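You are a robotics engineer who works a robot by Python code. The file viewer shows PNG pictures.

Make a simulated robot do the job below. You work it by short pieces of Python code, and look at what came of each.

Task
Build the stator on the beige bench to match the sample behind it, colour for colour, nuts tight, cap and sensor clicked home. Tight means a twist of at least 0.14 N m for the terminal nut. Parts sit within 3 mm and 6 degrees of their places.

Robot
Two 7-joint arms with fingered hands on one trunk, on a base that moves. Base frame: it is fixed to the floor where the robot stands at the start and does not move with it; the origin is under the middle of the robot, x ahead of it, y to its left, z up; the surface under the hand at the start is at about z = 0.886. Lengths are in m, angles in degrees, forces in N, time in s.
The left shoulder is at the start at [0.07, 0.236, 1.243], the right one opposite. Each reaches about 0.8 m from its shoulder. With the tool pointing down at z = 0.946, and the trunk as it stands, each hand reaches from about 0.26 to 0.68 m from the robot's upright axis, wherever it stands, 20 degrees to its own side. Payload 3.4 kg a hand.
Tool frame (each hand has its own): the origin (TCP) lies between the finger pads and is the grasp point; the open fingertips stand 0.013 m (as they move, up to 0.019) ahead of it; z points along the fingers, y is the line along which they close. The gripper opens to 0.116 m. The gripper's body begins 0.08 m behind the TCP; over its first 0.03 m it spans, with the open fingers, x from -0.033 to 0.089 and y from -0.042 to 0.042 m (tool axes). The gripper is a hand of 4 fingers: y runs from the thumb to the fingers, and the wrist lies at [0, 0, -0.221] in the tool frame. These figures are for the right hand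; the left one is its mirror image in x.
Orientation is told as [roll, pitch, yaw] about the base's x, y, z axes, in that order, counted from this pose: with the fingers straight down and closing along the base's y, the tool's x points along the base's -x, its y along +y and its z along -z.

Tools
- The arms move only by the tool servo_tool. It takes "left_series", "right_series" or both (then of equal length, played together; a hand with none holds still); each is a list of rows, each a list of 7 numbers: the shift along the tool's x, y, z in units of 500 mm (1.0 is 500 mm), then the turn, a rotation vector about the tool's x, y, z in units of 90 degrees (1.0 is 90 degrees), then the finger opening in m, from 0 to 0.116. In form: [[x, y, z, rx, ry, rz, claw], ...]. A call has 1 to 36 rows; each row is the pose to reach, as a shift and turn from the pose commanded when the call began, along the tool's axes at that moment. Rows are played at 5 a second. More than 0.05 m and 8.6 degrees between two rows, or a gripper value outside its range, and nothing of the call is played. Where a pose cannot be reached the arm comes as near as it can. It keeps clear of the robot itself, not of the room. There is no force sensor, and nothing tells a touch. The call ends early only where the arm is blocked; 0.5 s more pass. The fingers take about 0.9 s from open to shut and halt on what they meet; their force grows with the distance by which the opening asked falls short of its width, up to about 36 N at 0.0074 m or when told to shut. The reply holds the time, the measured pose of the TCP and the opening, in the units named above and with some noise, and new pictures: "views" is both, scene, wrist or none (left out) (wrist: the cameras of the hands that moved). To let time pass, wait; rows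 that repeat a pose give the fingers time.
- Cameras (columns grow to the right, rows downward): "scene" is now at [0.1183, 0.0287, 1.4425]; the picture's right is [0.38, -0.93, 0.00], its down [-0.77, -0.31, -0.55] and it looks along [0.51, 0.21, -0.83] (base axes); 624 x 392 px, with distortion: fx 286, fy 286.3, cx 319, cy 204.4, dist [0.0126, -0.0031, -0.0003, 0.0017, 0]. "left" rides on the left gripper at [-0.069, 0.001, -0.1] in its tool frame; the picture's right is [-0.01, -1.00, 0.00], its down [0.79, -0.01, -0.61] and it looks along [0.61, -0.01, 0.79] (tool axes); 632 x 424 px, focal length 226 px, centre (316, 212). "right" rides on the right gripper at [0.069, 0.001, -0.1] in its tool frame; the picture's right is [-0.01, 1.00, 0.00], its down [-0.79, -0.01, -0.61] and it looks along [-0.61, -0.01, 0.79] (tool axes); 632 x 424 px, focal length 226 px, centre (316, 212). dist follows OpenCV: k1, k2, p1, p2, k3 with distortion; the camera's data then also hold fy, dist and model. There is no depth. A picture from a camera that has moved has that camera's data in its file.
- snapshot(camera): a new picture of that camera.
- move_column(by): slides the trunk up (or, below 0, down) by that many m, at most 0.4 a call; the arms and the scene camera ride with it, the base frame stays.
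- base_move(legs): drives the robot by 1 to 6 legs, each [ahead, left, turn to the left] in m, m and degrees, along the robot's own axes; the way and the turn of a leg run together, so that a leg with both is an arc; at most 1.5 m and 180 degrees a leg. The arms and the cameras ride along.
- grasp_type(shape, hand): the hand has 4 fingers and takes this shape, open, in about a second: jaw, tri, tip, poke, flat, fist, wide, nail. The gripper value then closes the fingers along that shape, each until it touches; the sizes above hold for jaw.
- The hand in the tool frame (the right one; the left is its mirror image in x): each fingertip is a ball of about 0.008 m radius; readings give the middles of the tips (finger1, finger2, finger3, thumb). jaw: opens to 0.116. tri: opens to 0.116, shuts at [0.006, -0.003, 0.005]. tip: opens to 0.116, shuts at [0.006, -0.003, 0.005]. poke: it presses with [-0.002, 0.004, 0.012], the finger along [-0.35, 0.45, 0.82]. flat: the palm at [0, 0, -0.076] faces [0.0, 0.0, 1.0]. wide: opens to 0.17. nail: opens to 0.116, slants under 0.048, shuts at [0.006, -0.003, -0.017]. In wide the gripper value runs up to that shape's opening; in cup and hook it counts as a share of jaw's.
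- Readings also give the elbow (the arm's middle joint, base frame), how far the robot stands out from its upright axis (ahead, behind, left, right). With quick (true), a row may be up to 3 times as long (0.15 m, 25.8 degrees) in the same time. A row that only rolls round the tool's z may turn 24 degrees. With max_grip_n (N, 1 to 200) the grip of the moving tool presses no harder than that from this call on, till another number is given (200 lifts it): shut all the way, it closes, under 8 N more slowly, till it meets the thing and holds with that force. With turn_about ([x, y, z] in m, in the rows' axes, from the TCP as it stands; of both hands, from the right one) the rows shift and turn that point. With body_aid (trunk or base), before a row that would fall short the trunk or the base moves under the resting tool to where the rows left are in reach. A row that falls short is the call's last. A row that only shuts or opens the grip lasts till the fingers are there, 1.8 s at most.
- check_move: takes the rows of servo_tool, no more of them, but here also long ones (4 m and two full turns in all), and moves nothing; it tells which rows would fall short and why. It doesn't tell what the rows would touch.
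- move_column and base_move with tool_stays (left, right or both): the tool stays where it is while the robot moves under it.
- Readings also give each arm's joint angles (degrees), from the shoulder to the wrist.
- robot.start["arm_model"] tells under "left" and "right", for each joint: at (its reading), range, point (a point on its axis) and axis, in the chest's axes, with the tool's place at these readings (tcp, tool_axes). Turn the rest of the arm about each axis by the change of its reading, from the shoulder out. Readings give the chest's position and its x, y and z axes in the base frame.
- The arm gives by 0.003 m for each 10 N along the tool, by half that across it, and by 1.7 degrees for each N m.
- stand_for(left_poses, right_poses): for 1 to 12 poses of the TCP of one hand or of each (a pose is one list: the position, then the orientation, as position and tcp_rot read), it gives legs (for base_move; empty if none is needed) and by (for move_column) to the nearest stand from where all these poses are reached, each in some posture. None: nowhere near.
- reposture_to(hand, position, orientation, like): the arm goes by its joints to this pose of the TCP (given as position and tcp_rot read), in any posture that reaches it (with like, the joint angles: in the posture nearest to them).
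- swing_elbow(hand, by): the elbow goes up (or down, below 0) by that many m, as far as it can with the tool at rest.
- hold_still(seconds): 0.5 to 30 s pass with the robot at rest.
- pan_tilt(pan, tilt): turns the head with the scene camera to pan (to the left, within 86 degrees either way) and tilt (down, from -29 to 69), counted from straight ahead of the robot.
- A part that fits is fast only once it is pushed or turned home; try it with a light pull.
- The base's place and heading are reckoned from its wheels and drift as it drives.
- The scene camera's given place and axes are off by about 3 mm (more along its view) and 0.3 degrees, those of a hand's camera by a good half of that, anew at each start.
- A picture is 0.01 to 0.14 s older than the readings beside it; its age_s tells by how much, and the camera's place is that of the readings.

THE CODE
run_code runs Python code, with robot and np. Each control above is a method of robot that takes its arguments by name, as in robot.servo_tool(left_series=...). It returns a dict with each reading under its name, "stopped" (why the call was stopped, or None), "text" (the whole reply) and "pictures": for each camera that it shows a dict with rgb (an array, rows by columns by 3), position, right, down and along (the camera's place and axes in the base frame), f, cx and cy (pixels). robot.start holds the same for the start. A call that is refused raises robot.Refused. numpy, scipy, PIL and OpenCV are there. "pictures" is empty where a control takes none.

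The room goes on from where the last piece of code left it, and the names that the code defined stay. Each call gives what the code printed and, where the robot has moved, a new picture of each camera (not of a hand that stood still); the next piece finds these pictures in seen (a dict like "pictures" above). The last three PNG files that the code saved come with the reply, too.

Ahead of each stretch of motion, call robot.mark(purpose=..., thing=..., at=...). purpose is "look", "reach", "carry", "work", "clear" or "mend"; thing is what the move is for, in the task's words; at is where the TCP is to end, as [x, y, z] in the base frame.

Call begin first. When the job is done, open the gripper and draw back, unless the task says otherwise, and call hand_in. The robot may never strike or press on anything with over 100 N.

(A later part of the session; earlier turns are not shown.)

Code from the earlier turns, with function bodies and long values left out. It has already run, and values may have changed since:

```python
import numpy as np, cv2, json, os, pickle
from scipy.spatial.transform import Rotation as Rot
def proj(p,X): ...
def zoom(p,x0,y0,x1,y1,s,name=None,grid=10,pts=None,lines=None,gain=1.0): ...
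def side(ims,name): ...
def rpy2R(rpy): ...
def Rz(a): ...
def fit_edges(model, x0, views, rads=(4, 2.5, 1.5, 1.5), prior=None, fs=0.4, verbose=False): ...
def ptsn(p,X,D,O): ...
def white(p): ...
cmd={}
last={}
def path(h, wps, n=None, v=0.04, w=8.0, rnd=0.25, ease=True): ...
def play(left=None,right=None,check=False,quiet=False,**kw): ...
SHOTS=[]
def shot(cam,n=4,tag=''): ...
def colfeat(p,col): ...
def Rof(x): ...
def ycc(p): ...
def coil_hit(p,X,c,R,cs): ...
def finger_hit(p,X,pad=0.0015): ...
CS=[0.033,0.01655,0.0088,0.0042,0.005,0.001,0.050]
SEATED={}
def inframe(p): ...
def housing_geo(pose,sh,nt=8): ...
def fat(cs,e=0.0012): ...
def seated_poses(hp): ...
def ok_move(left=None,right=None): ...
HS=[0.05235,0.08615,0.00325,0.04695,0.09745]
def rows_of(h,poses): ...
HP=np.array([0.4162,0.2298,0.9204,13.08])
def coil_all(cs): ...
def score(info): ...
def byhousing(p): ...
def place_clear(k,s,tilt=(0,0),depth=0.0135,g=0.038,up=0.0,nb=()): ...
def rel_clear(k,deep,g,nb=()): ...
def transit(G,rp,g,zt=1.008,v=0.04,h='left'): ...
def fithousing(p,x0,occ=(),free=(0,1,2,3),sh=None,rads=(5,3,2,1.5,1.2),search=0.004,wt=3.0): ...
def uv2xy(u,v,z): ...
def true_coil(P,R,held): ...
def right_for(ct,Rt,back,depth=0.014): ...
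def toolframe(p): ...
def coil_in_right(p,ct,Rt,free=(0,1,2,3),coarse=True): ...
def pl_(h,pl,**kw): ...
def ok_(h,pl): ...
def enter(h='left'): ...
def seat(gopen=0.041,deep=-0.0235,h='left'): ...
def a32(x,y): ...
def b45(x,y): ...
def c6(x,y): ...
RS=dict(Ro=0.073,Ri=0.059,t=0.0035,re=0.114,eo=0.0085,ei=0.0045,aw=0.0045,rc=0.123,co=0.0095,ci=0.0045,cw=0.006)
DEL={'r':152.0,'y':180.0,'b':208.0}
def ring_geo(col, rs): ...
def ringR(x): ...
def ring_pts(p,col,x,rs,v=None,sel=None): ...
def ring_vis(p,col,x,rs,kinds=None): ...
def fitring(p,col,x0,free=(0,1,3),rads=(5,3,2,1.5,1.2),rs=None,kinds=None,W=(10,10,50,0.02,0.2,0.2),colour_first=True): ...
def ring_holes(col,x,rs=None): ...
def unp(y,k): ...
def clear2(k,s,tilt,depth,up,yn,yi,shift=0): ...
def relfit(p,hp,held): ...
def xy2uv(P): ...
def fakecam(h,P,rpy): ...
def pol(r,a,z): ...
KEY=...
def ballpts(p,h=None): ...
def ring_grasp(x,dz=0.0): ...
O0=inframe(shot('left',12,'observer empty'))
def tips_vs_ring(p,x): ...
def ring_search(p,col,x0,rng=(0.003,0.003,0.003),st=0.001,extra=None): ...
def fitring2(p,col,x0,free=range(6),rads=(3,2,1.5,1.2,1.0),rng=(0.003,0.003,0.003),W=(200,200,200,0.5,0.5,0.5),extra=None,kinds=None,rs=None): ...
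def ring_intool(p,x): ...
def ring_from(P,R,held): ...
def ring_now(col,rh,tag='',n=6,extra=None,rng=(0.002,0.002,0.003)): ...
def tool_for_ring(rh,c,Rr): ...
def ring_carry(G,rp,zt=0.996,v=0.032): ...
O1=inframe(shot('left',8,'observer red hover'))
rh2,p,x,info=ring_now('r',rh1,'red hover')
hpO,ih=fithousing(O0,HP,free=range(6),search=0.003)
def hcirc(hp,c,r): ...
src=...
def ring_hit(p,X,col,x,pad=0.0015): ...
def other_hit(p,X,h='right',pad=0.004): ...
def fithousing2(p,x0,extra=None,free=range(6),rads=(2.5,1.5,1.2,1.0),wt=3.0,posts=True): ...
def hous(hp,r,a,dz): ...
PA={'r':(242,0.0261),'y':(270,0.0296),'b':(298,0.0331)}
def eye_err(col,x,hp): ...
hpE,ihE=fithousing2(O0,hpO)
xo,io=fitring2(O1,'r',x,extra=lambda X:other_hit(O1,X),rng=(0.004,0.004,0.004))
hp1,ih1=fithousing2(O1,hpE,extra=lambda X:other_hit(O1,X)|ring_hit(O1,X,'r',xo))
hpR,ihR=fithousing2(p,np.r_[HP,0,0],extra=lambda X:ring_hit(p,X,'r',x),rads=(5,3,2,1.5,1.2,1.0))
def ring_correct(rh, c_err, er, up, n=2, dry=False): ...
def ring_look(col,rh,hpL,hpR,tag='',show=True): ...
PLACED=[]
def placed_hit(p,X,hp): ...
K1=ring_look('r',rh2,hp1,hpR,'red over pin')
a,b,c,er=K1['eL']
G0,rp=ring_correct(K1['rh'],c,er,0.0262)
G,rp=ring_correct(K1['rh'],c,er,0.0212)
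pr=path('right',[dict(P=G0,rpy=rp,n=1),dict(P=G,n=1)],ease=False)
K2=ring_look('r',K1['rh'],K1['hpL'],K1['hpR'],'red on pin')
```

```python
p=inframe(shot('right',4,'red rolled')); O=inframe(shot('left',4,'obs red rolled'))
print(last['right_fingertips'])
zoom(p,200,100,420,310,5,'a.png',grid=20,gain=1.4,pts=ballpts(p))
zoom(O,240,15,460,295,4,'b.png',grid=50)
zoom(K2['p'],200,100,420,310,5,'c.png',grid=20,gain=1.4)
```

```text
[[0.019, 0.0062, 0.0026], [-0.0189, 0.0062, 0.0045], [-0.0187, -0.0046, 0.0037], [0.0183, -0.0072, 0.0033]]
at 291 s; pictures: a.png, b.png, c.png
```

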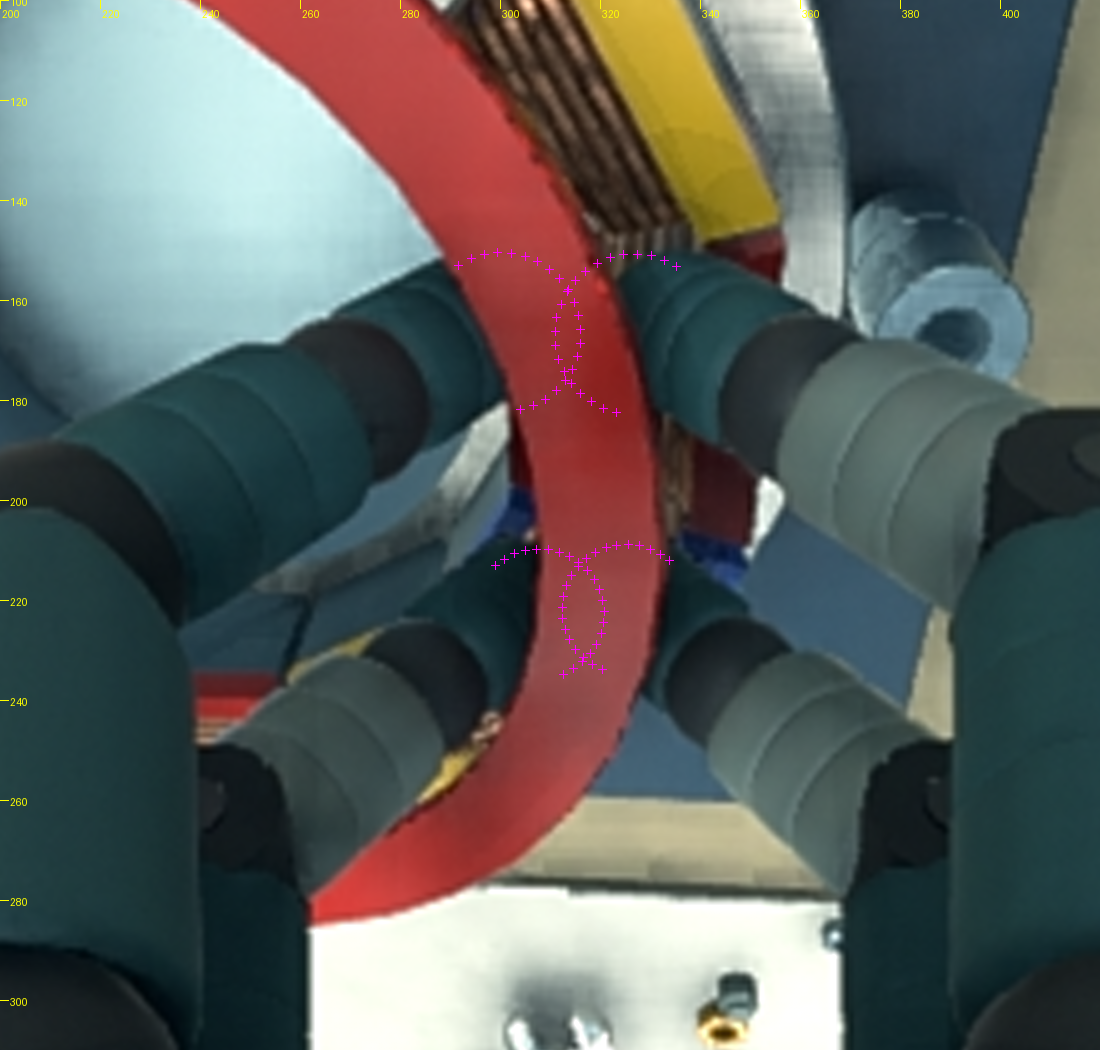

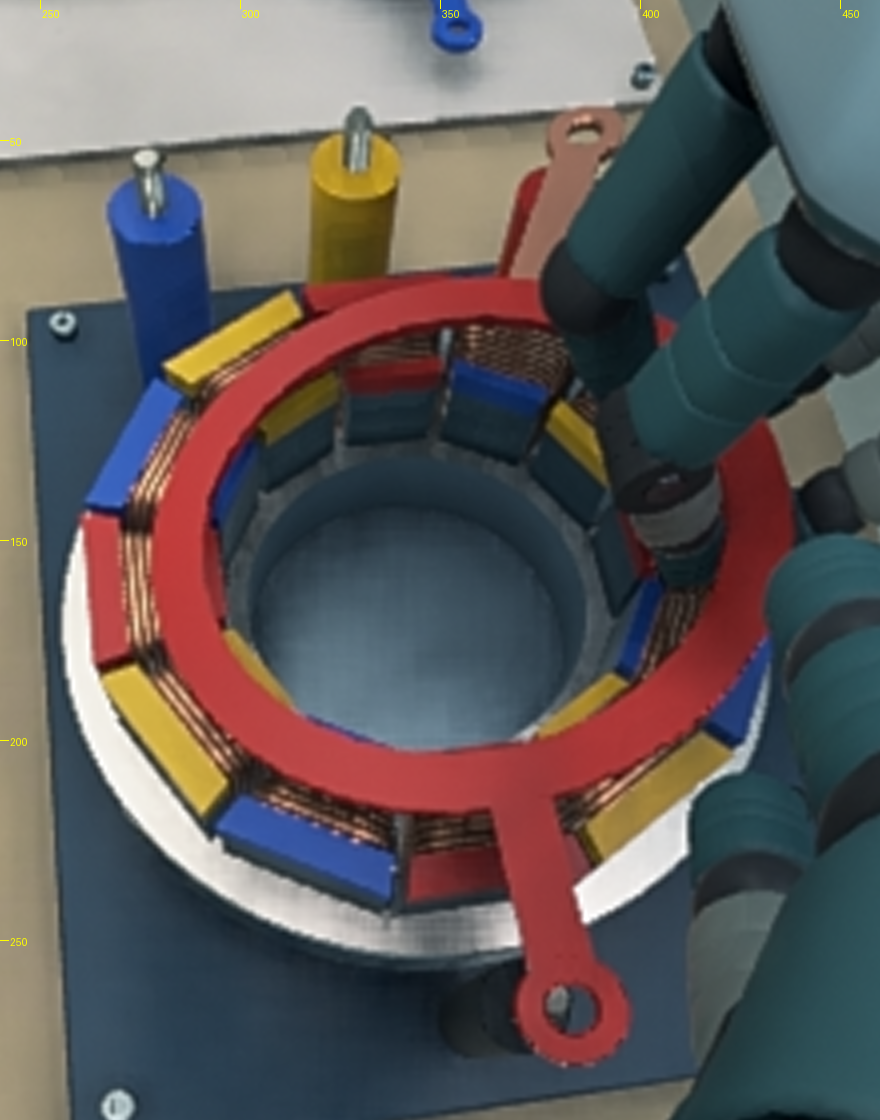

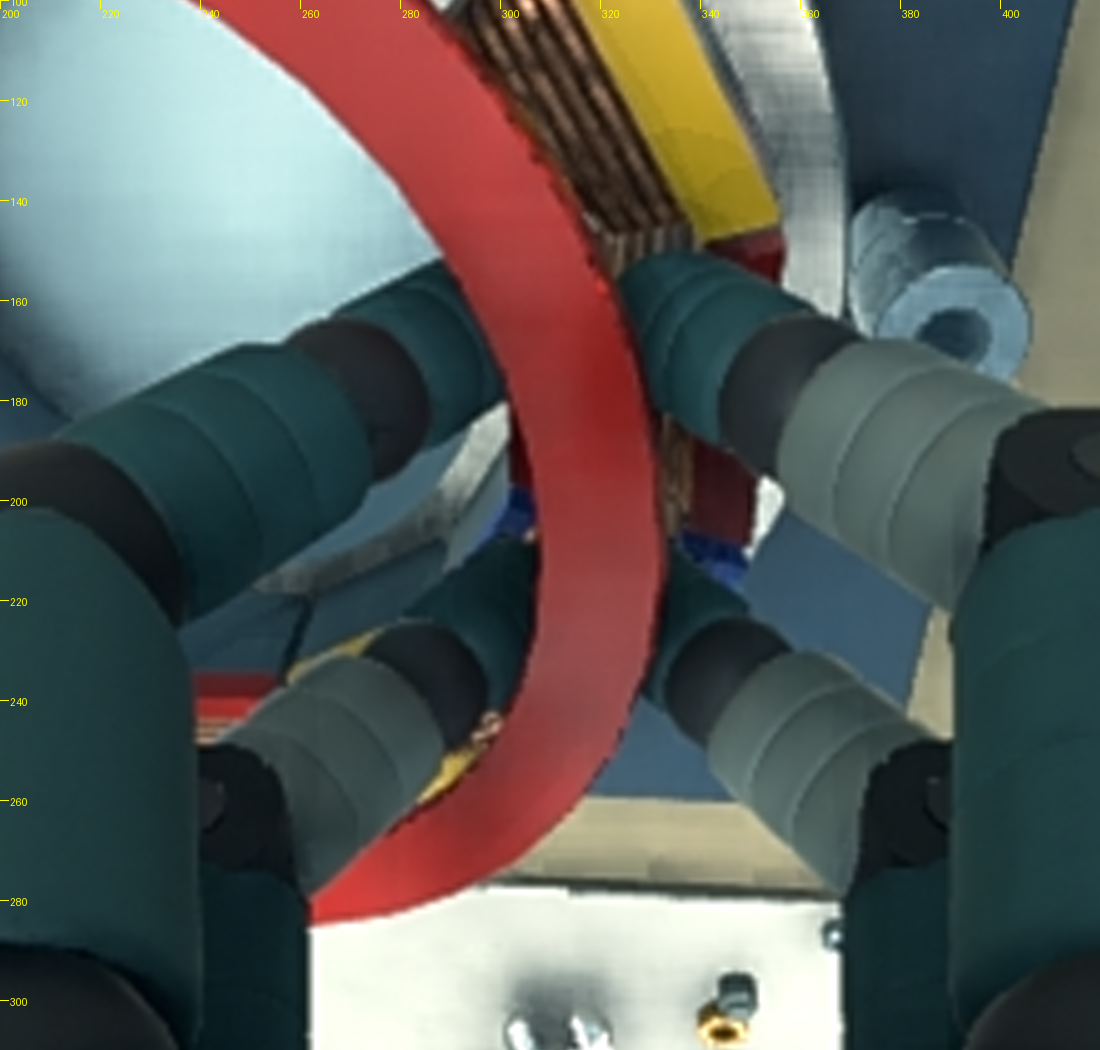

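```python
hpL=K2['hpL']; hpR=K1['hpR']
def ring_multi(q,col,hp,extra=None,cs=(0.015,0.018,0.021),tv=(6,9,12,15),tu=(-5,-3,0)):
    Rh=Rof(hp)@Rz(hp[3]); res=[]
    for up in cs:
        for a in tv:
            for b in tu:
                x0=ring_from(hp[:3],Rh,(np.array([0,0.001,0.0261+up]),Rz(90)@Rot.from_rotvec([a,b,0],degrees=True).as_matrix()))
                x1,s=ring_search(q,col,x0,(0.003,0.003,0),0.0015,extra); res.append((s,x1))
    res.sort(key=lambda t:-t[0]); best=None
    for s,x1 in res[:4]:
        x,info=fitring2(q,col,x1,rng=None,extra=extra,rads=(5,3,2,1.5,1.2,1.0),W=(50,50,50,0.1,0.1,0.1))
        if best is None or score(info)>score(best[1]): best=(x,info)
    return best
xo,io=ring_multi(O,'r',hpL,extra=lambda X:other_hit(O,X,pad=0.002)); print(io['n'],io['N'],round(io['med'],2))
hpL,ih1=fithousing2(O,hpL,extra=lambda X:other_hit(O,X)|ring_hit(O,X,'r',xo)); print(np.round(hpL,4),ih1['nn'],round(ih1['med'],2))
eye_err('r',xo,hpL)
x,info=ring_multi(p,'r',hpR); print(info['n'],info['N'],round(info['med'],2))
hpR,ihR=fithousing2(p,hpR,extra=lambda X:ring_hit(p,X,'r',x),rads=(4,2.5,1.5,1.2,1.0)); print('right',np.round(hpR,4),ihR['nn'],round(ihR['med'],2))
eye_err('r',x,hpR); tips_vs_ring(p,x)
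Rh=Rof(hpL)@Rz(hpL[3]); X=ring_geo('r',RS)[0]@ringR(xo).T+xo[:3]; Hh=(X-hous(hpL,0,0,0.0261))@Rh; print('lowest top',Hh[Hh[:,2].argmin()]*1000,'highest',Hh[Hh[:,2].argmax()]*1000)
zoom(O,240,15,460,295,4,'a.png',grid=50,pts=io['pts'])
zoom(p,30,0,430,320,3,'b.png',grid=50,pts=info['pts'])
```

```text
[200] 215 0.26
[ 0.4161  0.2284  0.9206 13.2585 -0.1231 -0.4441] [64, 231] 0.29
  eye-pin (u,v,up) [-0.47  2.49 29.7 ]  copper-stud [-0.04  2.47 23.31]  centre [-0.75  2.82 21.11]  rot(v,-u,z) [10.52 -4.4   0.26]
[103] 118 0.25
right [ 0.4148  0.2303  0.9182 13.0681  0.3123 -0.3503] [31, 139] 0.17
  eye-pin (u,v,up) [-1.34  2.68 27.01]  copper-stud [-0.11  2.43 21.63]  centre [-1.26  2.99 18.71]  rot(v,-u,z) [10.97 -4.23  0.45]
  tip r 69.8 gap -10.2  z vs mid-plane -8.2
  tip r 67.4 gap -12.6  z vs mid-plane -13.8
  tip r 57.5 gap -6.5  z vs mid-plane -10.4
  tip r 57.4 gap -6.4  z vs mid-plane -5.6
lowest top [ 64.82   -23.3016   6.8676] highest [-66.3143  28.9376  35.3432]
at 291 s; pictures: a.png, b.png
```

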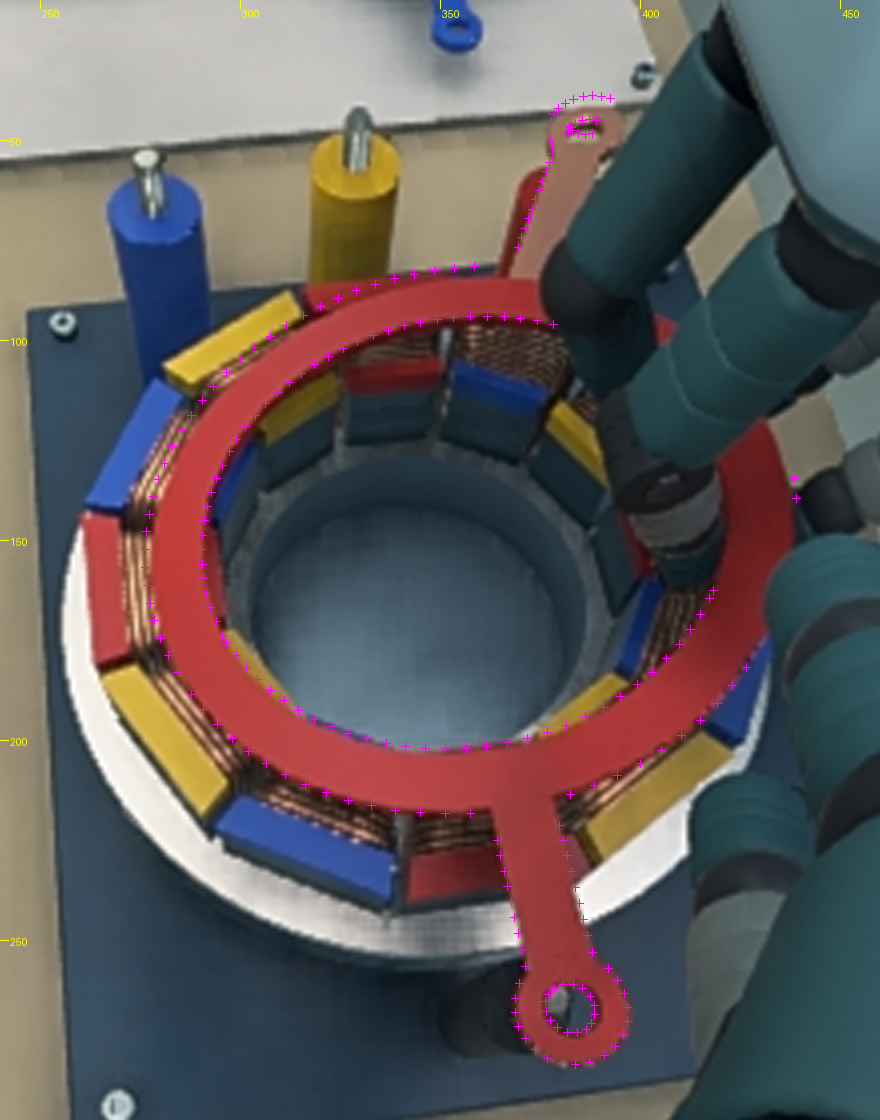

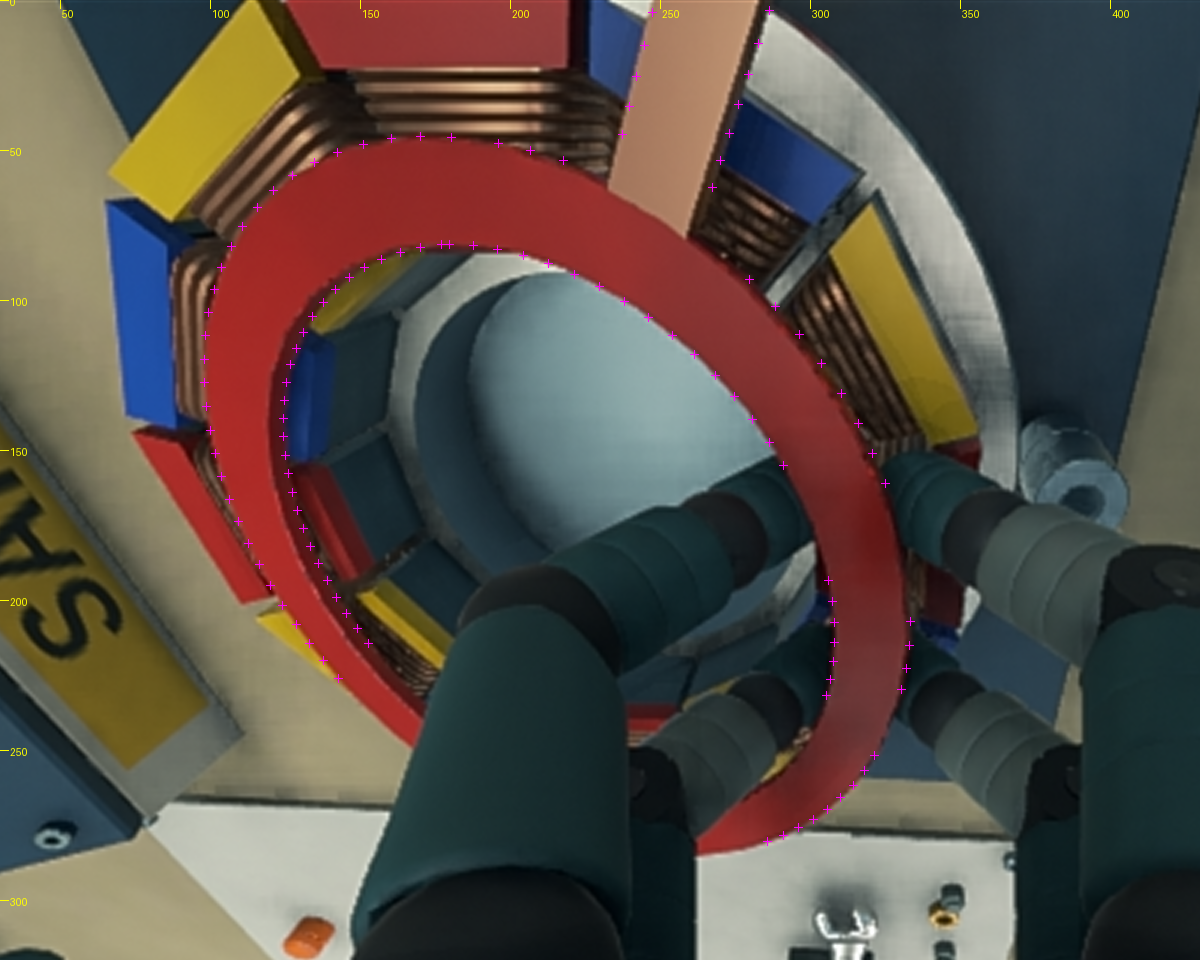

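```python
d=Rz(13.1)@np.array([0.0005,-0.0026,0])
robot.mark(purpose='mend',thing='red ring',at=(cmd['right']['P']+d+[0,0,-0.008]).tolist())
pr=path('right',[dict(dP=d,n=2),dict(dP=[0,0,-0.004],n=2)],ease=False); ok_move(None,pr); play(None,pr)
def ring_look2(col,xr,hpL,hpR,tag='',multi=False,**kw):
    O=inframe(shot('left',6,'obs '+tag)); p=inframe(shot('right',6,tag))
    x,info=ring_multi(p,col,hpR,**kw) if multi else fitring2(p,col,xr,rads=(5,3,2,1.5,1.2,1.0),W=(50,50,50,0.1,0.1,0.1))
    hpR,ihR=fithousing2(p,hpR,extra=lambda X:ring_hit(p,X,col,x)|placed_hit(p,X,hpR),rads=(4,2.5,1.5,1.2,1.0)); print('right',np.round(hpR,4),ihR['nn'],round(ihR['med'],2),'ring',info['n'],info['N'],round(info['med'],2))
    eR=eye_err(col,x,hpR); tips_vs_ring(p,x)
    RhR=Rof(hpR)@Rz(hpR[3]); RhL=Rof(hpL)@Rz(hpL[3]); x0=ring_from(hpL[:3],RhL,(RhR.T@(x[:3]-hpR[:3]),RhR.T@ringR(x)))
    xo,io=fitring2(O,col,x0,extra=lambda X:other_hit(O,X,pad=0.002),rng=(0.001,0.001,0.001),rads=(2,1.5,1.2,1.0))
    hp1,ih1=fithousing2(O,hpL,extra=lambda X:other_hit(O,X)|ring_hit(O,X,col,xo)|placed_hit(O,X,hpL)); print('left',np.round(hp1,4),ih1['nn'],round(ih1['med'],2),'ring',io['n'],round(io['med'],2))
    eL=eye_err(col,xo,hp1); e1,e2=ring_holes(col,xo); ims=[]
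    for e,(r,a,dz) in ((e1,(RS['re'],90,0.0261+0.0195)),(e2,(RS['rc'],PA[col][0],PA[col][1]+0.0145))):
        uv=proj(O,e)[0]; t=hous(hp1,r,a,dz); ims.append(zoom(O,uv[0]-25,uv[1]-22,uv[0]+25,uv[1]+28,10,grid=10,gain=1.25,lines=[proj(O,hcirc(hp1,t,0.0037))]))
    side(ims,'a.png'); zoom(O,240,15,460,295,3.5,'b.png',grid=50,pts=io['pts'])
    return dict(rh=ring_intool(p,x),p=p,x=x,O=O,xo=xo,hpL=hp1,hpR=hpR,eL=eL,eR=eR,io=io,info=info)
K3=ring_look2('r',x,hpL,hpR,'red mend',multi=True,cs=(0.014,0.016,0.018),tv=(7,9,11),tu=(-6,-4,-2,0))
```

```text
right t 292.1 pos [0.3573, 0.2124, 0.9612] rot [-3.4, 1.3, 103.5] gap 0.0019 | cmd [0.3548 0.2138 0.9625] [ -3.5   1.2 103.5] q [99.8, 21.2, -110.2, 129.5, -96.6, 73.6, 108.1] chestz 1.2479  
right [ 0.4152  0.2312  0.9188 13.2572  0.4689 -0.2336] [32, 168] 0.22 ring [104] 124 0.22
  eye-pin (u,v,up) [-3.33  0.04 26.96]  copper-stud [ 0.86 -1.01 25.09]  centre [-1.87  0.27 19.88]  rot(v,-u,z) [12.1  -3.54  1.13]
  tip r 66.1 gap -13.9  z vs mid-plane -13.6
  tip r 65.0 gap -14.0  z vs mid-plane -19.3
  tip r 55.4 gap -4.4  z vs mid-plane -16.9
  tip r 57.0 gap -6.0  z vs mid-plane -11.6
left [ 0.4161  0.2286  0.9205 13.1651 -0.2168 -0.4958] [66, 229] 0.23 ring [196] 0.28
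  eye-pin (u,v,up) [-3.07 -0.34 30.1 ]  copper-stud [ 2.06 -1.54 23.86]  centre [-1.18  0.08 20.61]  rot(v,-u,z) [12.52 -4.73  1.5 ]
at 292 s; pictures: scene, right, a.png, b.png
```

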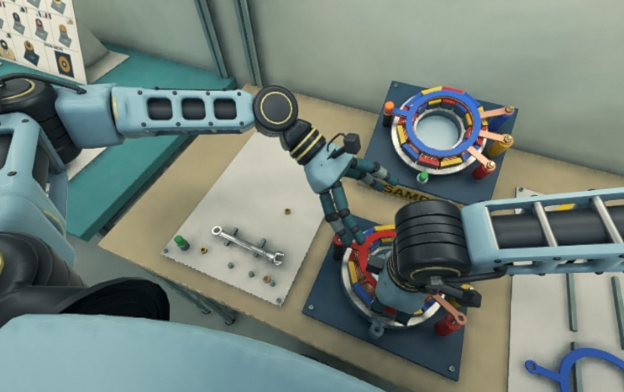

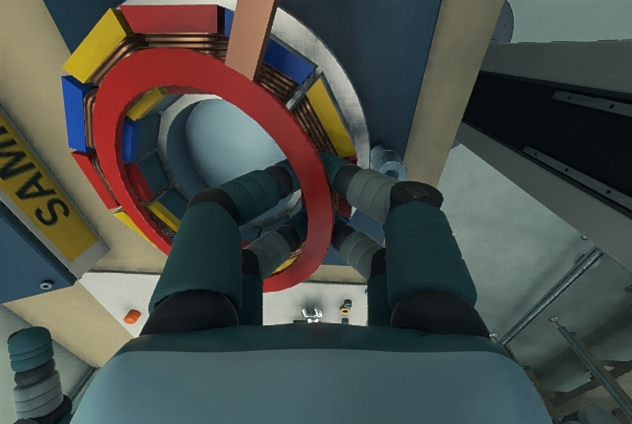

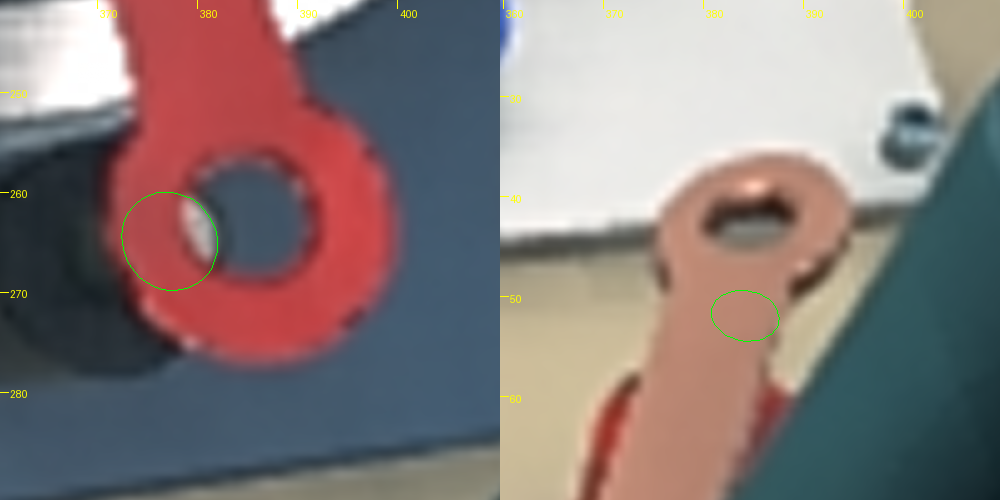

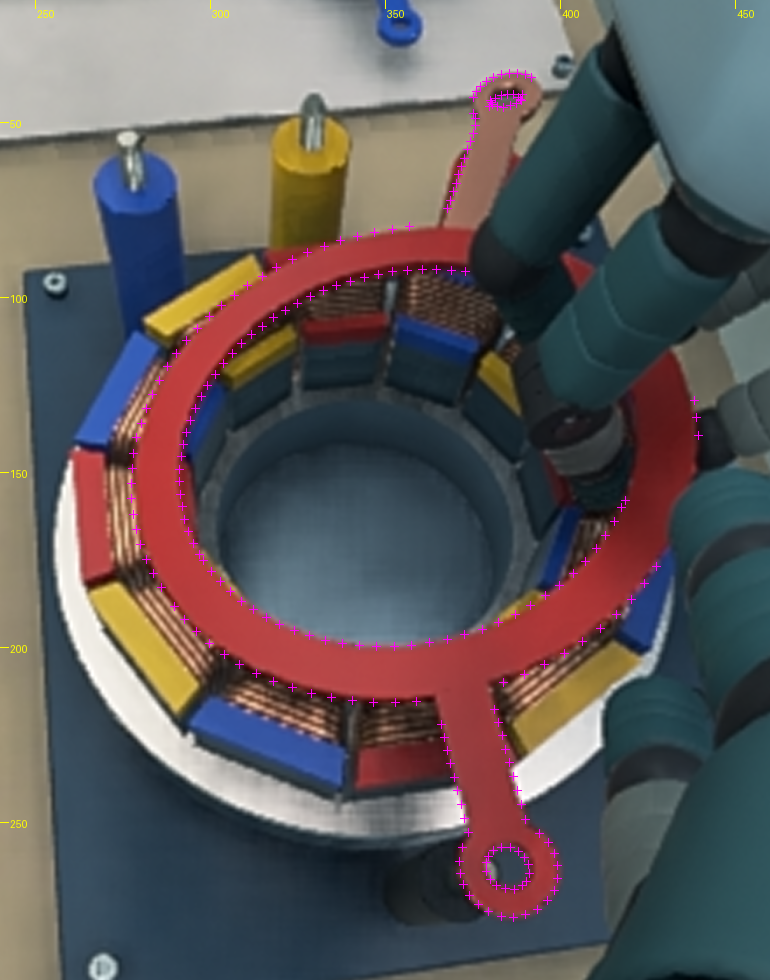

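```python
S=[q for q in SHOTS if q['tag'] in('slot2','slot2 low')]
print([ (q['tag'],np.round(q['cmd']['left']['P'][2],4)) for q in S])
ims=[]
for q in (S[2],S[3]):
    q=inframe(q); SE=SEATED.copy(); SEATED.pop(2,None)
    hp,ih=fithousing(q,HP,free=range(6),search=0.002); SEATED.update(SE)
    L=[proj(q,hcirc(hp[:6],hous(hp[:6],0.112,90,0.0261+h),0.0037)) for h in (0,0.010,0.020,0.025)]+[proj(q,hcirc(hp[:6],hous(hp[:6],0.112,90,0.0261),0.009))]
    uv=proj(q,hous(hp[:6],0.112,90,0.04))[0]; print(hp[:6],ih['med'],uv)
    ims.append(zoom(q,uv[0]-20,uv[1]-30,uv[0]+20,uv[1]+30,12,grid=10,lines=L,gain=1.5)); 
ims.append(zoom(q,uv[0]-20,uv[1]-30,uv[0]+20,uv[1]+30,12,grid=10,gain=1.5))
side(ims,'a.png')
# all earlier left pictures in which the pin is seen close up
for i,q in enumerate(SHOTS):
    if q['cam']=='left' and 'cmd' in q:
        try: q=inframe(q)
        except Exception: continue
        X=KEY['pin']; dv=X-q['position']; uv=proj(q,X)[0]
        if dv@q['along']>0.03 and 10<uv[0]<620 and 10<uv[1]<330 and np.linalg.norm(dv)<0.15 and not finger_hit(q,X[None],0.004)[0]: print(i,q['tag'],np.round(uv),round(np.linalg.norm(dv),3),round(np.degrees(np.arccos(-dv[2]/np.linalg.norm(dv)))))
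```

```text
[('slot2', np.float64(1.0023)), ('slot2', np.float64(0.9767)), ('slot2 low', np.float64(0.9767)), ('slot2', np.float64(0.9672)), ('slot2', np.float64(0.9507))]
[ 0.4169  0.229   0.9201 13.4828  0.0781 -0.1501] 0.23393380219528725 [279.5347 203.399 ]
[ 0.4165  0.229   0.9204 13.1337 -0.1708  0.0375] 0.218518037519206 [277.0595 213.6819]
54 seated4 [368. 293.] 0.13 58
at 292 s; pictures: a.png
```

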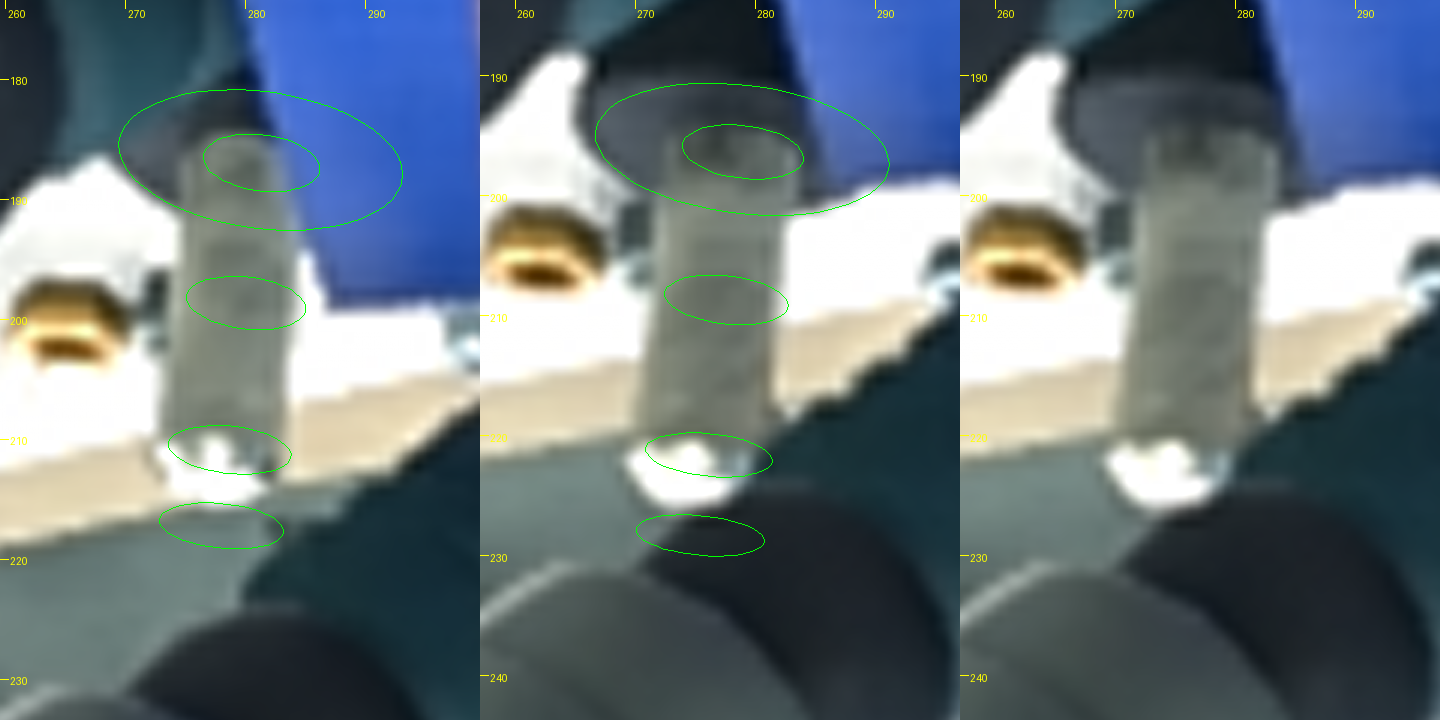

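```python
src='''
def hframe(hp): return hp[:3]+Rof(hp)@np.array([0,0,0.0261]),Rof(hp)@Rz(hp[3])
def rel2x(y,hp):
    o,Rh=hframe(hp); return ring_from(o,Rh,(np.asarray(y[:3]),Rz(90)@Rot.from_rotvec(y[3:6],degrees=True).as_matrix()))
def x2rel(x,hp):
    o,Rh=hframe(hp); return np.r_[Rh.T@(x[:3]-o),Rot.from_matrix((Rh@Rz(90)).T@ringR(x)).as_rotvec(degrees=True)]
def copperfeat(p):
    a=np.asarray(p['rgb'],float)/255; r,g,b=a[...,0],a[...,1],a[...,2]; return np.clip((r-g)/(a.max(2)+0.05),0,0.3)
def fitjoint(views,col,y0,rads=(4,2.5,1.5,1.2),shape=(),rs=None,W=(30,30,30,0.05,0.05,0.05)):
    # views: (picture, housing pose, occluder)
    rs=dict(RS if rs is None else rs); y0=np.r_[y0[:6],[rs[k] for k in shape]]; W=np.r_[W,[100]*len(shape)]; y=y0.copy()
    def rso(y): d=dict(rs); d.update(zip(shape,y[6:])); return d
    Fs=[(np.clip(colfeat(p,col),0.1 if col!='b' else 0.05,0.7),ycc(p)) for p,_,_ in views]
    for rr in (rads[:-2],rads[-2:]):
        if not len(rr): continue
        sel=[];V=[]
        for (p,hp,ex),(F,F2) in zip(views,Fs):
            x=rel2x(y,hp)
            for kinds,FF,thr in (((0,1,2,3,4),F,0.08),((5,6,7),F2,0.04)):
                v,f=ring_vis(p,col,x,rso(y),kinds)
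                if ex is not None: v&=~ex(ring_pts(p,col,x,rso(y))[0])
                if v.any(): sel.append((p,hp,v,f)); V.append((FF,thr))
        def model(y,k): p,hp,v,f=sel[k]; return ring_pts(p,col,rel2x(y,hp),rso(y),v,f)
        y,info=fit_edges(model,y,V,rads=rr,prior=lambda y:(y-y0)*W)
    info['pts']=[np.vstack([model(y,k)[0][info['obs'][k][2]] for k in range(len(sel)) if sel[k][0] is p]) for p,_,_ in views]; info['rs']=rso(y)
    return y,info
def rel_err(col,y,rs=None):
    hp=np.zeros(6); return eye_err(col,rel2x(y,hp),hp)
'''
open('lib25.py','w').write(src); exec(src)
def vw(K): return [(K['O'],K['hpL'],lambda X:other_hit(K['O'],X,pad=0.002)),(K['p'],K['hpR'],None)]
for K,nm in ((K1,'K1'),(K3,'K3')):
    y0=x2rel(K['x'],K['hpR'])
    for views,t in ((vw(K)[:1],'left'),(vw(K)[1:],'right'),(vw(K),'both')):
        y,info=fitjoint(views,'r',y0); print(nm,t,info['n'],round(info['med'],2)); rel_err('r',y)
    y2,info2=fitjoint(vw(K)[:1],'r',y,shape=('re','eo','ei','aw','t','rc')); print({k:round(v*1000,2) for k,v in info2['rs'].items()},round(info2['med'],2)); rel_err('r',y2)
y,info=fitjoint(vw(K3)[:1],'r',y0)
zoom(K3['O'],240,15,460,295,4.5,'a.png',grid=50,pts=info['pts'][0])
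```

```text
K1 left [173, 25] 0.32
  eye-pin (u,v,up) [-1.54  1.01 30.25]  copper-stud [ 0.35  0.53 28.16]  centre [-0.59  1.02 28.65]  rot(v,-u,z) [ 1.06 -0.81  0.5 ]
K1 right [93, 10] 0.31
  eye-pin (u,v,up) [-2.72  1.21 29.97]  copper-stud [ 1.45  0.17 27.15]  centre [-0.61  1.24 28.28]  rot(v,-u,z) [ 0.52 -0.86  1.08]
K1 both [172, 26, 92, 7] 0.36
  eye-pin (u,v,up) [-1.67  1.06 30.05]  copper-stud [ 0.39  0.54 28.08]  centre [-0.63  1.07 28.61]  rot(v,-u,z) [ 0.87 -0.74  0.54]
{'Ro': 72.0, 'Ri': 59.0, 't': np.float64(2.77), 're': np.float64(112.29), 'eo': np.float64(10.28), 'ei': np.float64(4.55), 'aw': np.float64(6.39), 'rc': np.float64(124.48), 'co': 9.5, 'ci': 4.8, 'cw': 6.0} 0.25
  eye-pin (u,v,up) [-1.83  0.7  28.8 ]  copper-stud [ 0.28  0.16 27.29]  centre [-0.76  0.71 27.74]  rot(v,-u,z) [ 0.58 -0.54  0.55]
K3 left [158, 38] 0.27
  eye-pin (u,v,up) [-3.05 -0.54 30.3 ]  copper-stud [ 2.09 -1.73 23.77]  centre [-1.21 -0.09 20.42]  rot(v,-u,z) [13.02 -4.93  1.51]
K3 right [93, 6] 0.35
  eye-pin (u,v,up) [-2.73 -0.21 27.32]  copper-stud [ 0.9  -1.11 24.23]  centre [-1.58  0.07 19.5 ]  rot(v,-u,z) [12.35 -3.93  1.02]
K3 both [155, 38, 94, 4] 0.34
  eye-pin (u,v,up) [-3.6  -0.52 28.85]  copper-stud [ 1.86 -1.82 23.61]  centre [-1.54 -0.14 19.86]  rot(v,-u,z) [12.53 -4.47  1.55]
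{'Ro': 72.0, 'Ri': 59.0, 't': np.float64(3.35), 're': np.float64(111.69), 'eo': np.float64(10.19), 'ei': np.float64(4.48), 'aw': np.float64(6.92), 'rc': np.float64(123.28), 'co': 9.5, 'ci': 4.8, 'cw': 6.0} 0.19
  eye-pin (u,v,up) [-3.01 -0.51 30.06]  copper-stud [ 2.02 -1.68 24.09]  centre [-1.21 -0.08 20.51]  rot(v,-u,z) [12.91 -4.77  1.47]
at 292 s; pictures: a.png
```

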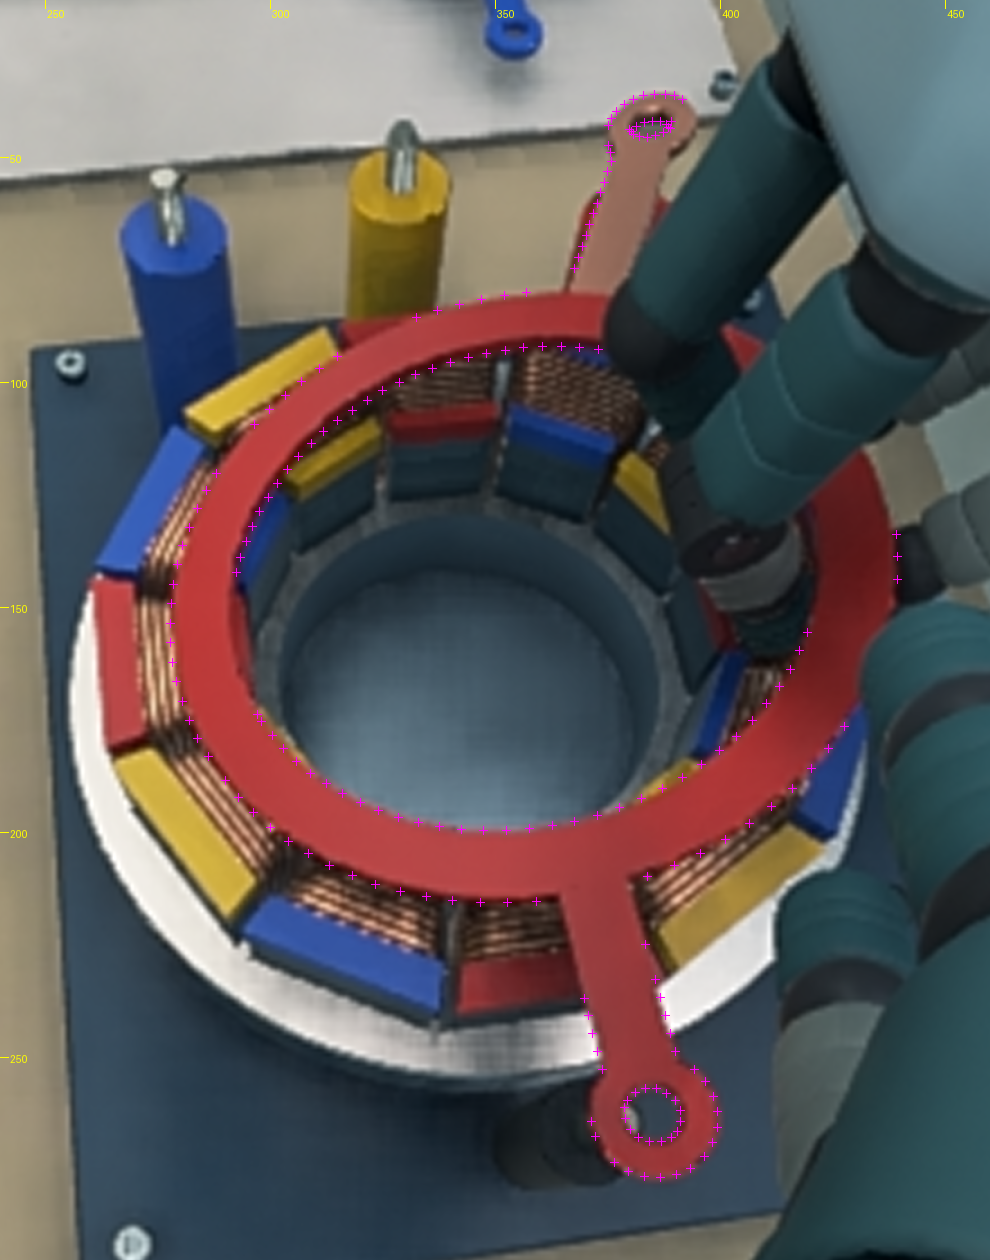

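```python
RS.update(eo=0.0102,aw=0.0065)
P=cmd['right']['P']; R=rpy2R(cmd['right']['rpy']); piv=np.array([0.019,0,-0.0075]); Xp=P+R@piv
rp=np.array([-1.0,-5.5,103.4]); G=Xp+[0,0,0.0045]-rpy2R(rp)@piv; print(G)
pr=path('right',[dict(P=G,rpy=rp,n=3)]); ok_move(None,pr); play(None,pr)
def ring_look3(col,y0,hpL,hpR,tag='',multi=None):
    O=inframe(shot('left',6,'obs '+tag)); p=inframe(shot('right',6,tag)); x=rel2x(y0,hpR)
    if multi is not None: x,info=ring_multi(p,col,hpR,**multi)
    else: x,info=fitring2(p,col,x,rads=(5,3,2,1.5,1.2,1.0),W=(50,50,50,0.1,0.1,0.1))
    hpR,ihR=fithousing2(p,hpR,extra=lambda X:ring_hit(p,X,col,x)|placed_hit(p,X,hpR),rads=(4,2.5,1.5,1.2,1.0)); print('right',np.round(hpR,4),ihR['nn'],round(ihR['med'],2),'ring',info['n'],info['N'],round(info['med'],2))
    yR=x2rel(x,hpR); rel_err(col,yR); tips_vs_ring(p,x); xo=rel2x(yR,hpL)
    hpL,ih1=fithousing2(O,hpL,extra=lambda X:other_hit(O,X)|ring_hit(O,X,col,xo,pad=0.003)|placed_hit(O,X,hpL)); print('left',np.round(hpL,4),ih1['nn'],round(ih1['med'],2))
    K=dict(p=p,O=O,hpL=hpL,hpR=hpR,x=x,yR=yR,rh=ring_intool(p,x))
    y,io=fitjoint(vw(K),col,yR,rads=(5,3,2,1.5,1.2)); print('joint',io['n'],round(io['med'],2)); K['e']=rel_err(col,y); K['y']=y; xo=rel2x(y,hpL); e1,e2=ring_holes(col,xo); ims=[]
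    for e,(r,a,dz),hh in ((e1,(RS['re'],90,0.0261),K['e'][0][2]),(e2,(RS['rc'],*PA[col]),K['e'][1][2])):
        uv=proj(O,e)[0]; ims.append(zoom(O,uv[0]-25,uv[1]-22,uv[0]+25,uv[1]+28,10,grid=10,gain=1.25,lines=[proj(O,hcirc(hpL,hous(hpL,r,a,dz+hh),0.004))]))
    side(ims,'a.png'); zoom(O,240,15,460,295,3.5,'b.png',grid=50,pts=io['pts'][0])
    return K
K4=ring_look3('r',y,K3['hpL'],K3['hpR'],'red mend 2',multi=dict(cs=(0.019,0.021,0.023),tv=(12,14,16),tu=(-7,-5,-3)))
print(np.round(K4['rh'][0]*1000,1),last['right_fingertips'])
```

```text
[0.3544 0.2145 0.9692]
right t 293.3 pos [0.3539, 0.2139, 0.9678] rot [-0.8, -5.2, 103.4] gap 0.0019 | cmd [0.3544 0.2145 0.9692] [ -1.   -5.5 103.4] q [98.7, 28.0, -109.0, 132.0, -96.5, 68.9, 104.0] chestz 1.2479  
right [ 0.4152  0.2309  0.9193 12.9507  0.4456 -0.2908] [31, 151] 0.2 ring [101] 121 0.3
  eye-pin (u,v,up) [-1.81 -1.16 31.67]  copper-stud [ 1.25 -1.92 28.99]  centre [-1.   -0.88 23.79]  rot(v,-u,z) [12.86 -3.97  0.86]
  tip r 66.2 gap -13.8  z vs mid-plane -14.3
  tip r 67.4 gap -12.6  z vs mid-plane -15.9
  tip r 57.9 gap -6.9  z vs mid-plane -13.9
  tip r 57.0 gap -6.0  z vs mid-plane -12.6
left [ 0.4161  0.2287  0.9205 13.2367 -0.1783 -0.4611] [56, 207] 0.23
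joint [165, 18, 97, 4] 0.32
  eye-pin (u,v,up) [-2.04 -0.81 30.37]  copper-stud [ 1.46 -1.69 28.28]  centre [-1.18 -0.5  22.07]  rot(v,-u,z) [14.32 -4.17  0.97]
[ -0.7 -61.6   1.2] [[0.0182, 0.0036, 0.0015], [-0.0189, 0.0056, 0.0034], [-0.0187, -0.0046, 0.0037], [0.0179, -0.0063, 0.0021]]
at 293 s; pictures: scene, right, a.png, b.png
```

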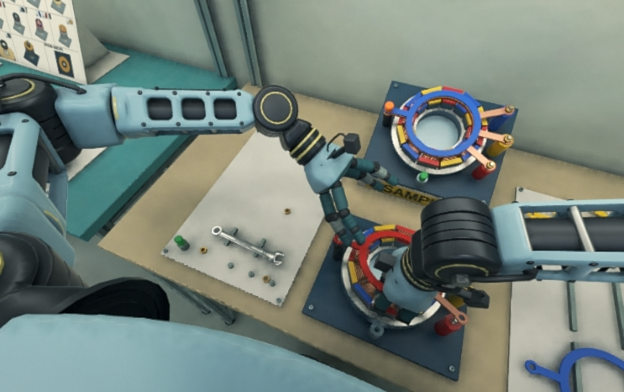

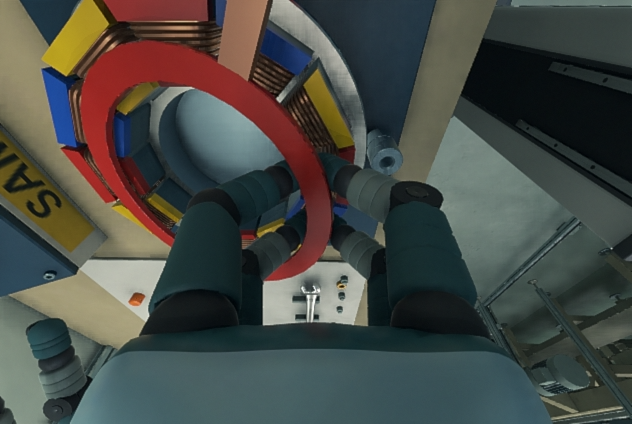

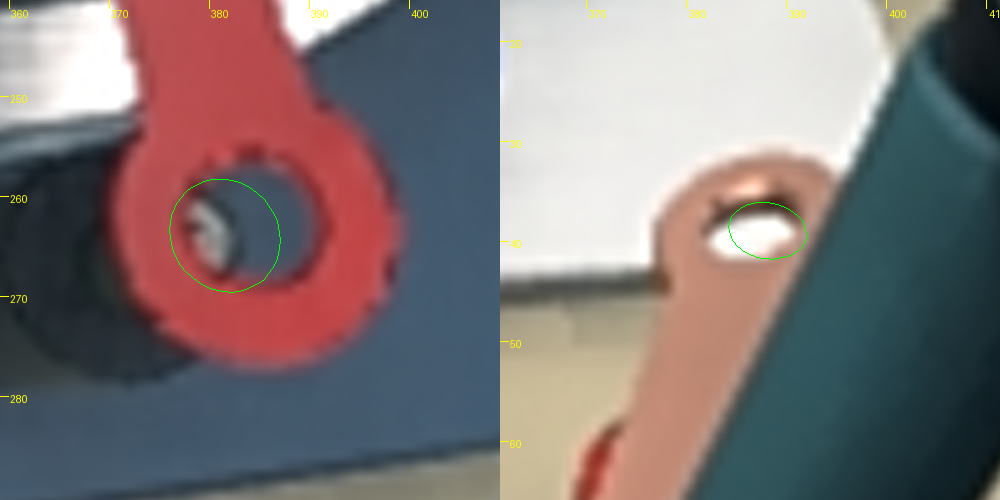

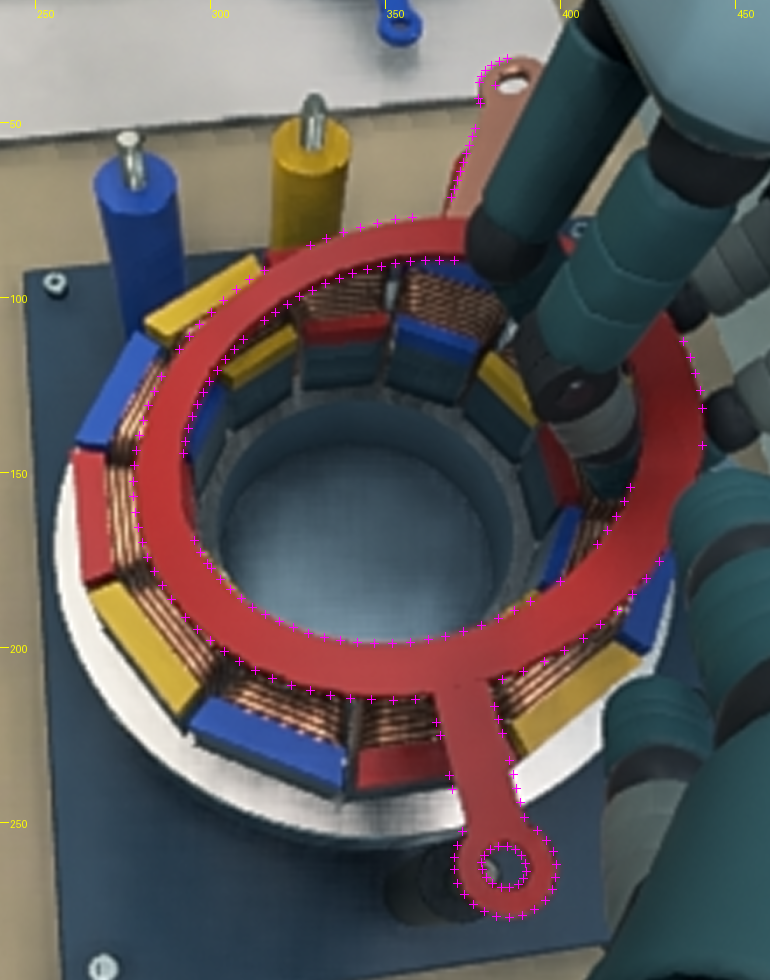

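```python
def nudge(du,dv,dz,drp=(0,0,0),piv=(0,0,-0.009),n=2):
    P=cmd['right']['P']; R=rpy2R(cmd['right']['rpy']); piv=np.array(piv); rp=cmd['right']['rpy']+np.array(drp); G=P+R@piv+Rz(13.1)@np.array([du,dv,dz])-rpy2R(rp)@piv
    pr=path('right',[dict(P=G,rpy=rp,n=n)],ease=False); ok_move(None,pr); play(None,pr)
nudge(0.0012,0.0018,0.002,(0,-1.0,-0.9))
K5=ring_look3('r',K4['y'],K4['hpL'],K4['hpR'],'red mend 3')
print(np.round(K5['rh'][0]*1000,1),last['right_fingertips'])
```

```text
right t 294.4 pos [0.3553, 0.2147, 0.9708] rot [-0.9, -6.6, 102.6] gap 0.0009 | cmd [0.3551 0.2167 0.9712] [ -1.   -6.5 102.5] q [98.6, 28.8, -108.6, 132.3, -96.9, 68.1, 104.4] chestz 1.2479  
right [ 0.4159  0.2302  0.9195 12.7115  0.0498 -0.4954] [29, 134] 0.2 ring [109] 119 0.22
  eye-pin (u,v,up) [-2.03  0.13 32.36]  copper-stud [ 1.92 -0.84 29.3 ]  centre [-1.03  0.51 23.24]  rot(v,-u,z) [15.01 -4.58  1.12]
  tip r 65.1 gap -14.1  z vs mid-plane -16.3
  tip r 65.9 gap -14.1  z vs mid-plane -17.2
  tip r 57.4 gap -6.4  z vs mid-plane -13.0
  tip r 56.3 gap -5.3  z vs mid-plane -13.3
left [ 0.4161  0.2288  0.9206 13.1971 -0.2145 -0.4802] [55, 193] 0.21
joint [164, 5, 100, 4] 0.3
  eye-pin (u,v,up) [ 0.03  0.01 31.88]  copper-stud [ 0.54 -0.1  29.16]  centre [-0.74  0.39 22.81]  rot(v,-u,z) [15.22 -4.67  0.23]
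[ -0.4 -60.8   3.6] [[0.0191, 0.0039, 0.0033], [-0.0185, 0.0051, 0.0053], [-0.0187, -0.0046, 0.0037], [0.0182, -0.0059, 0.0029]]
at 294 s; pictures: scene, a.png, b.png
```

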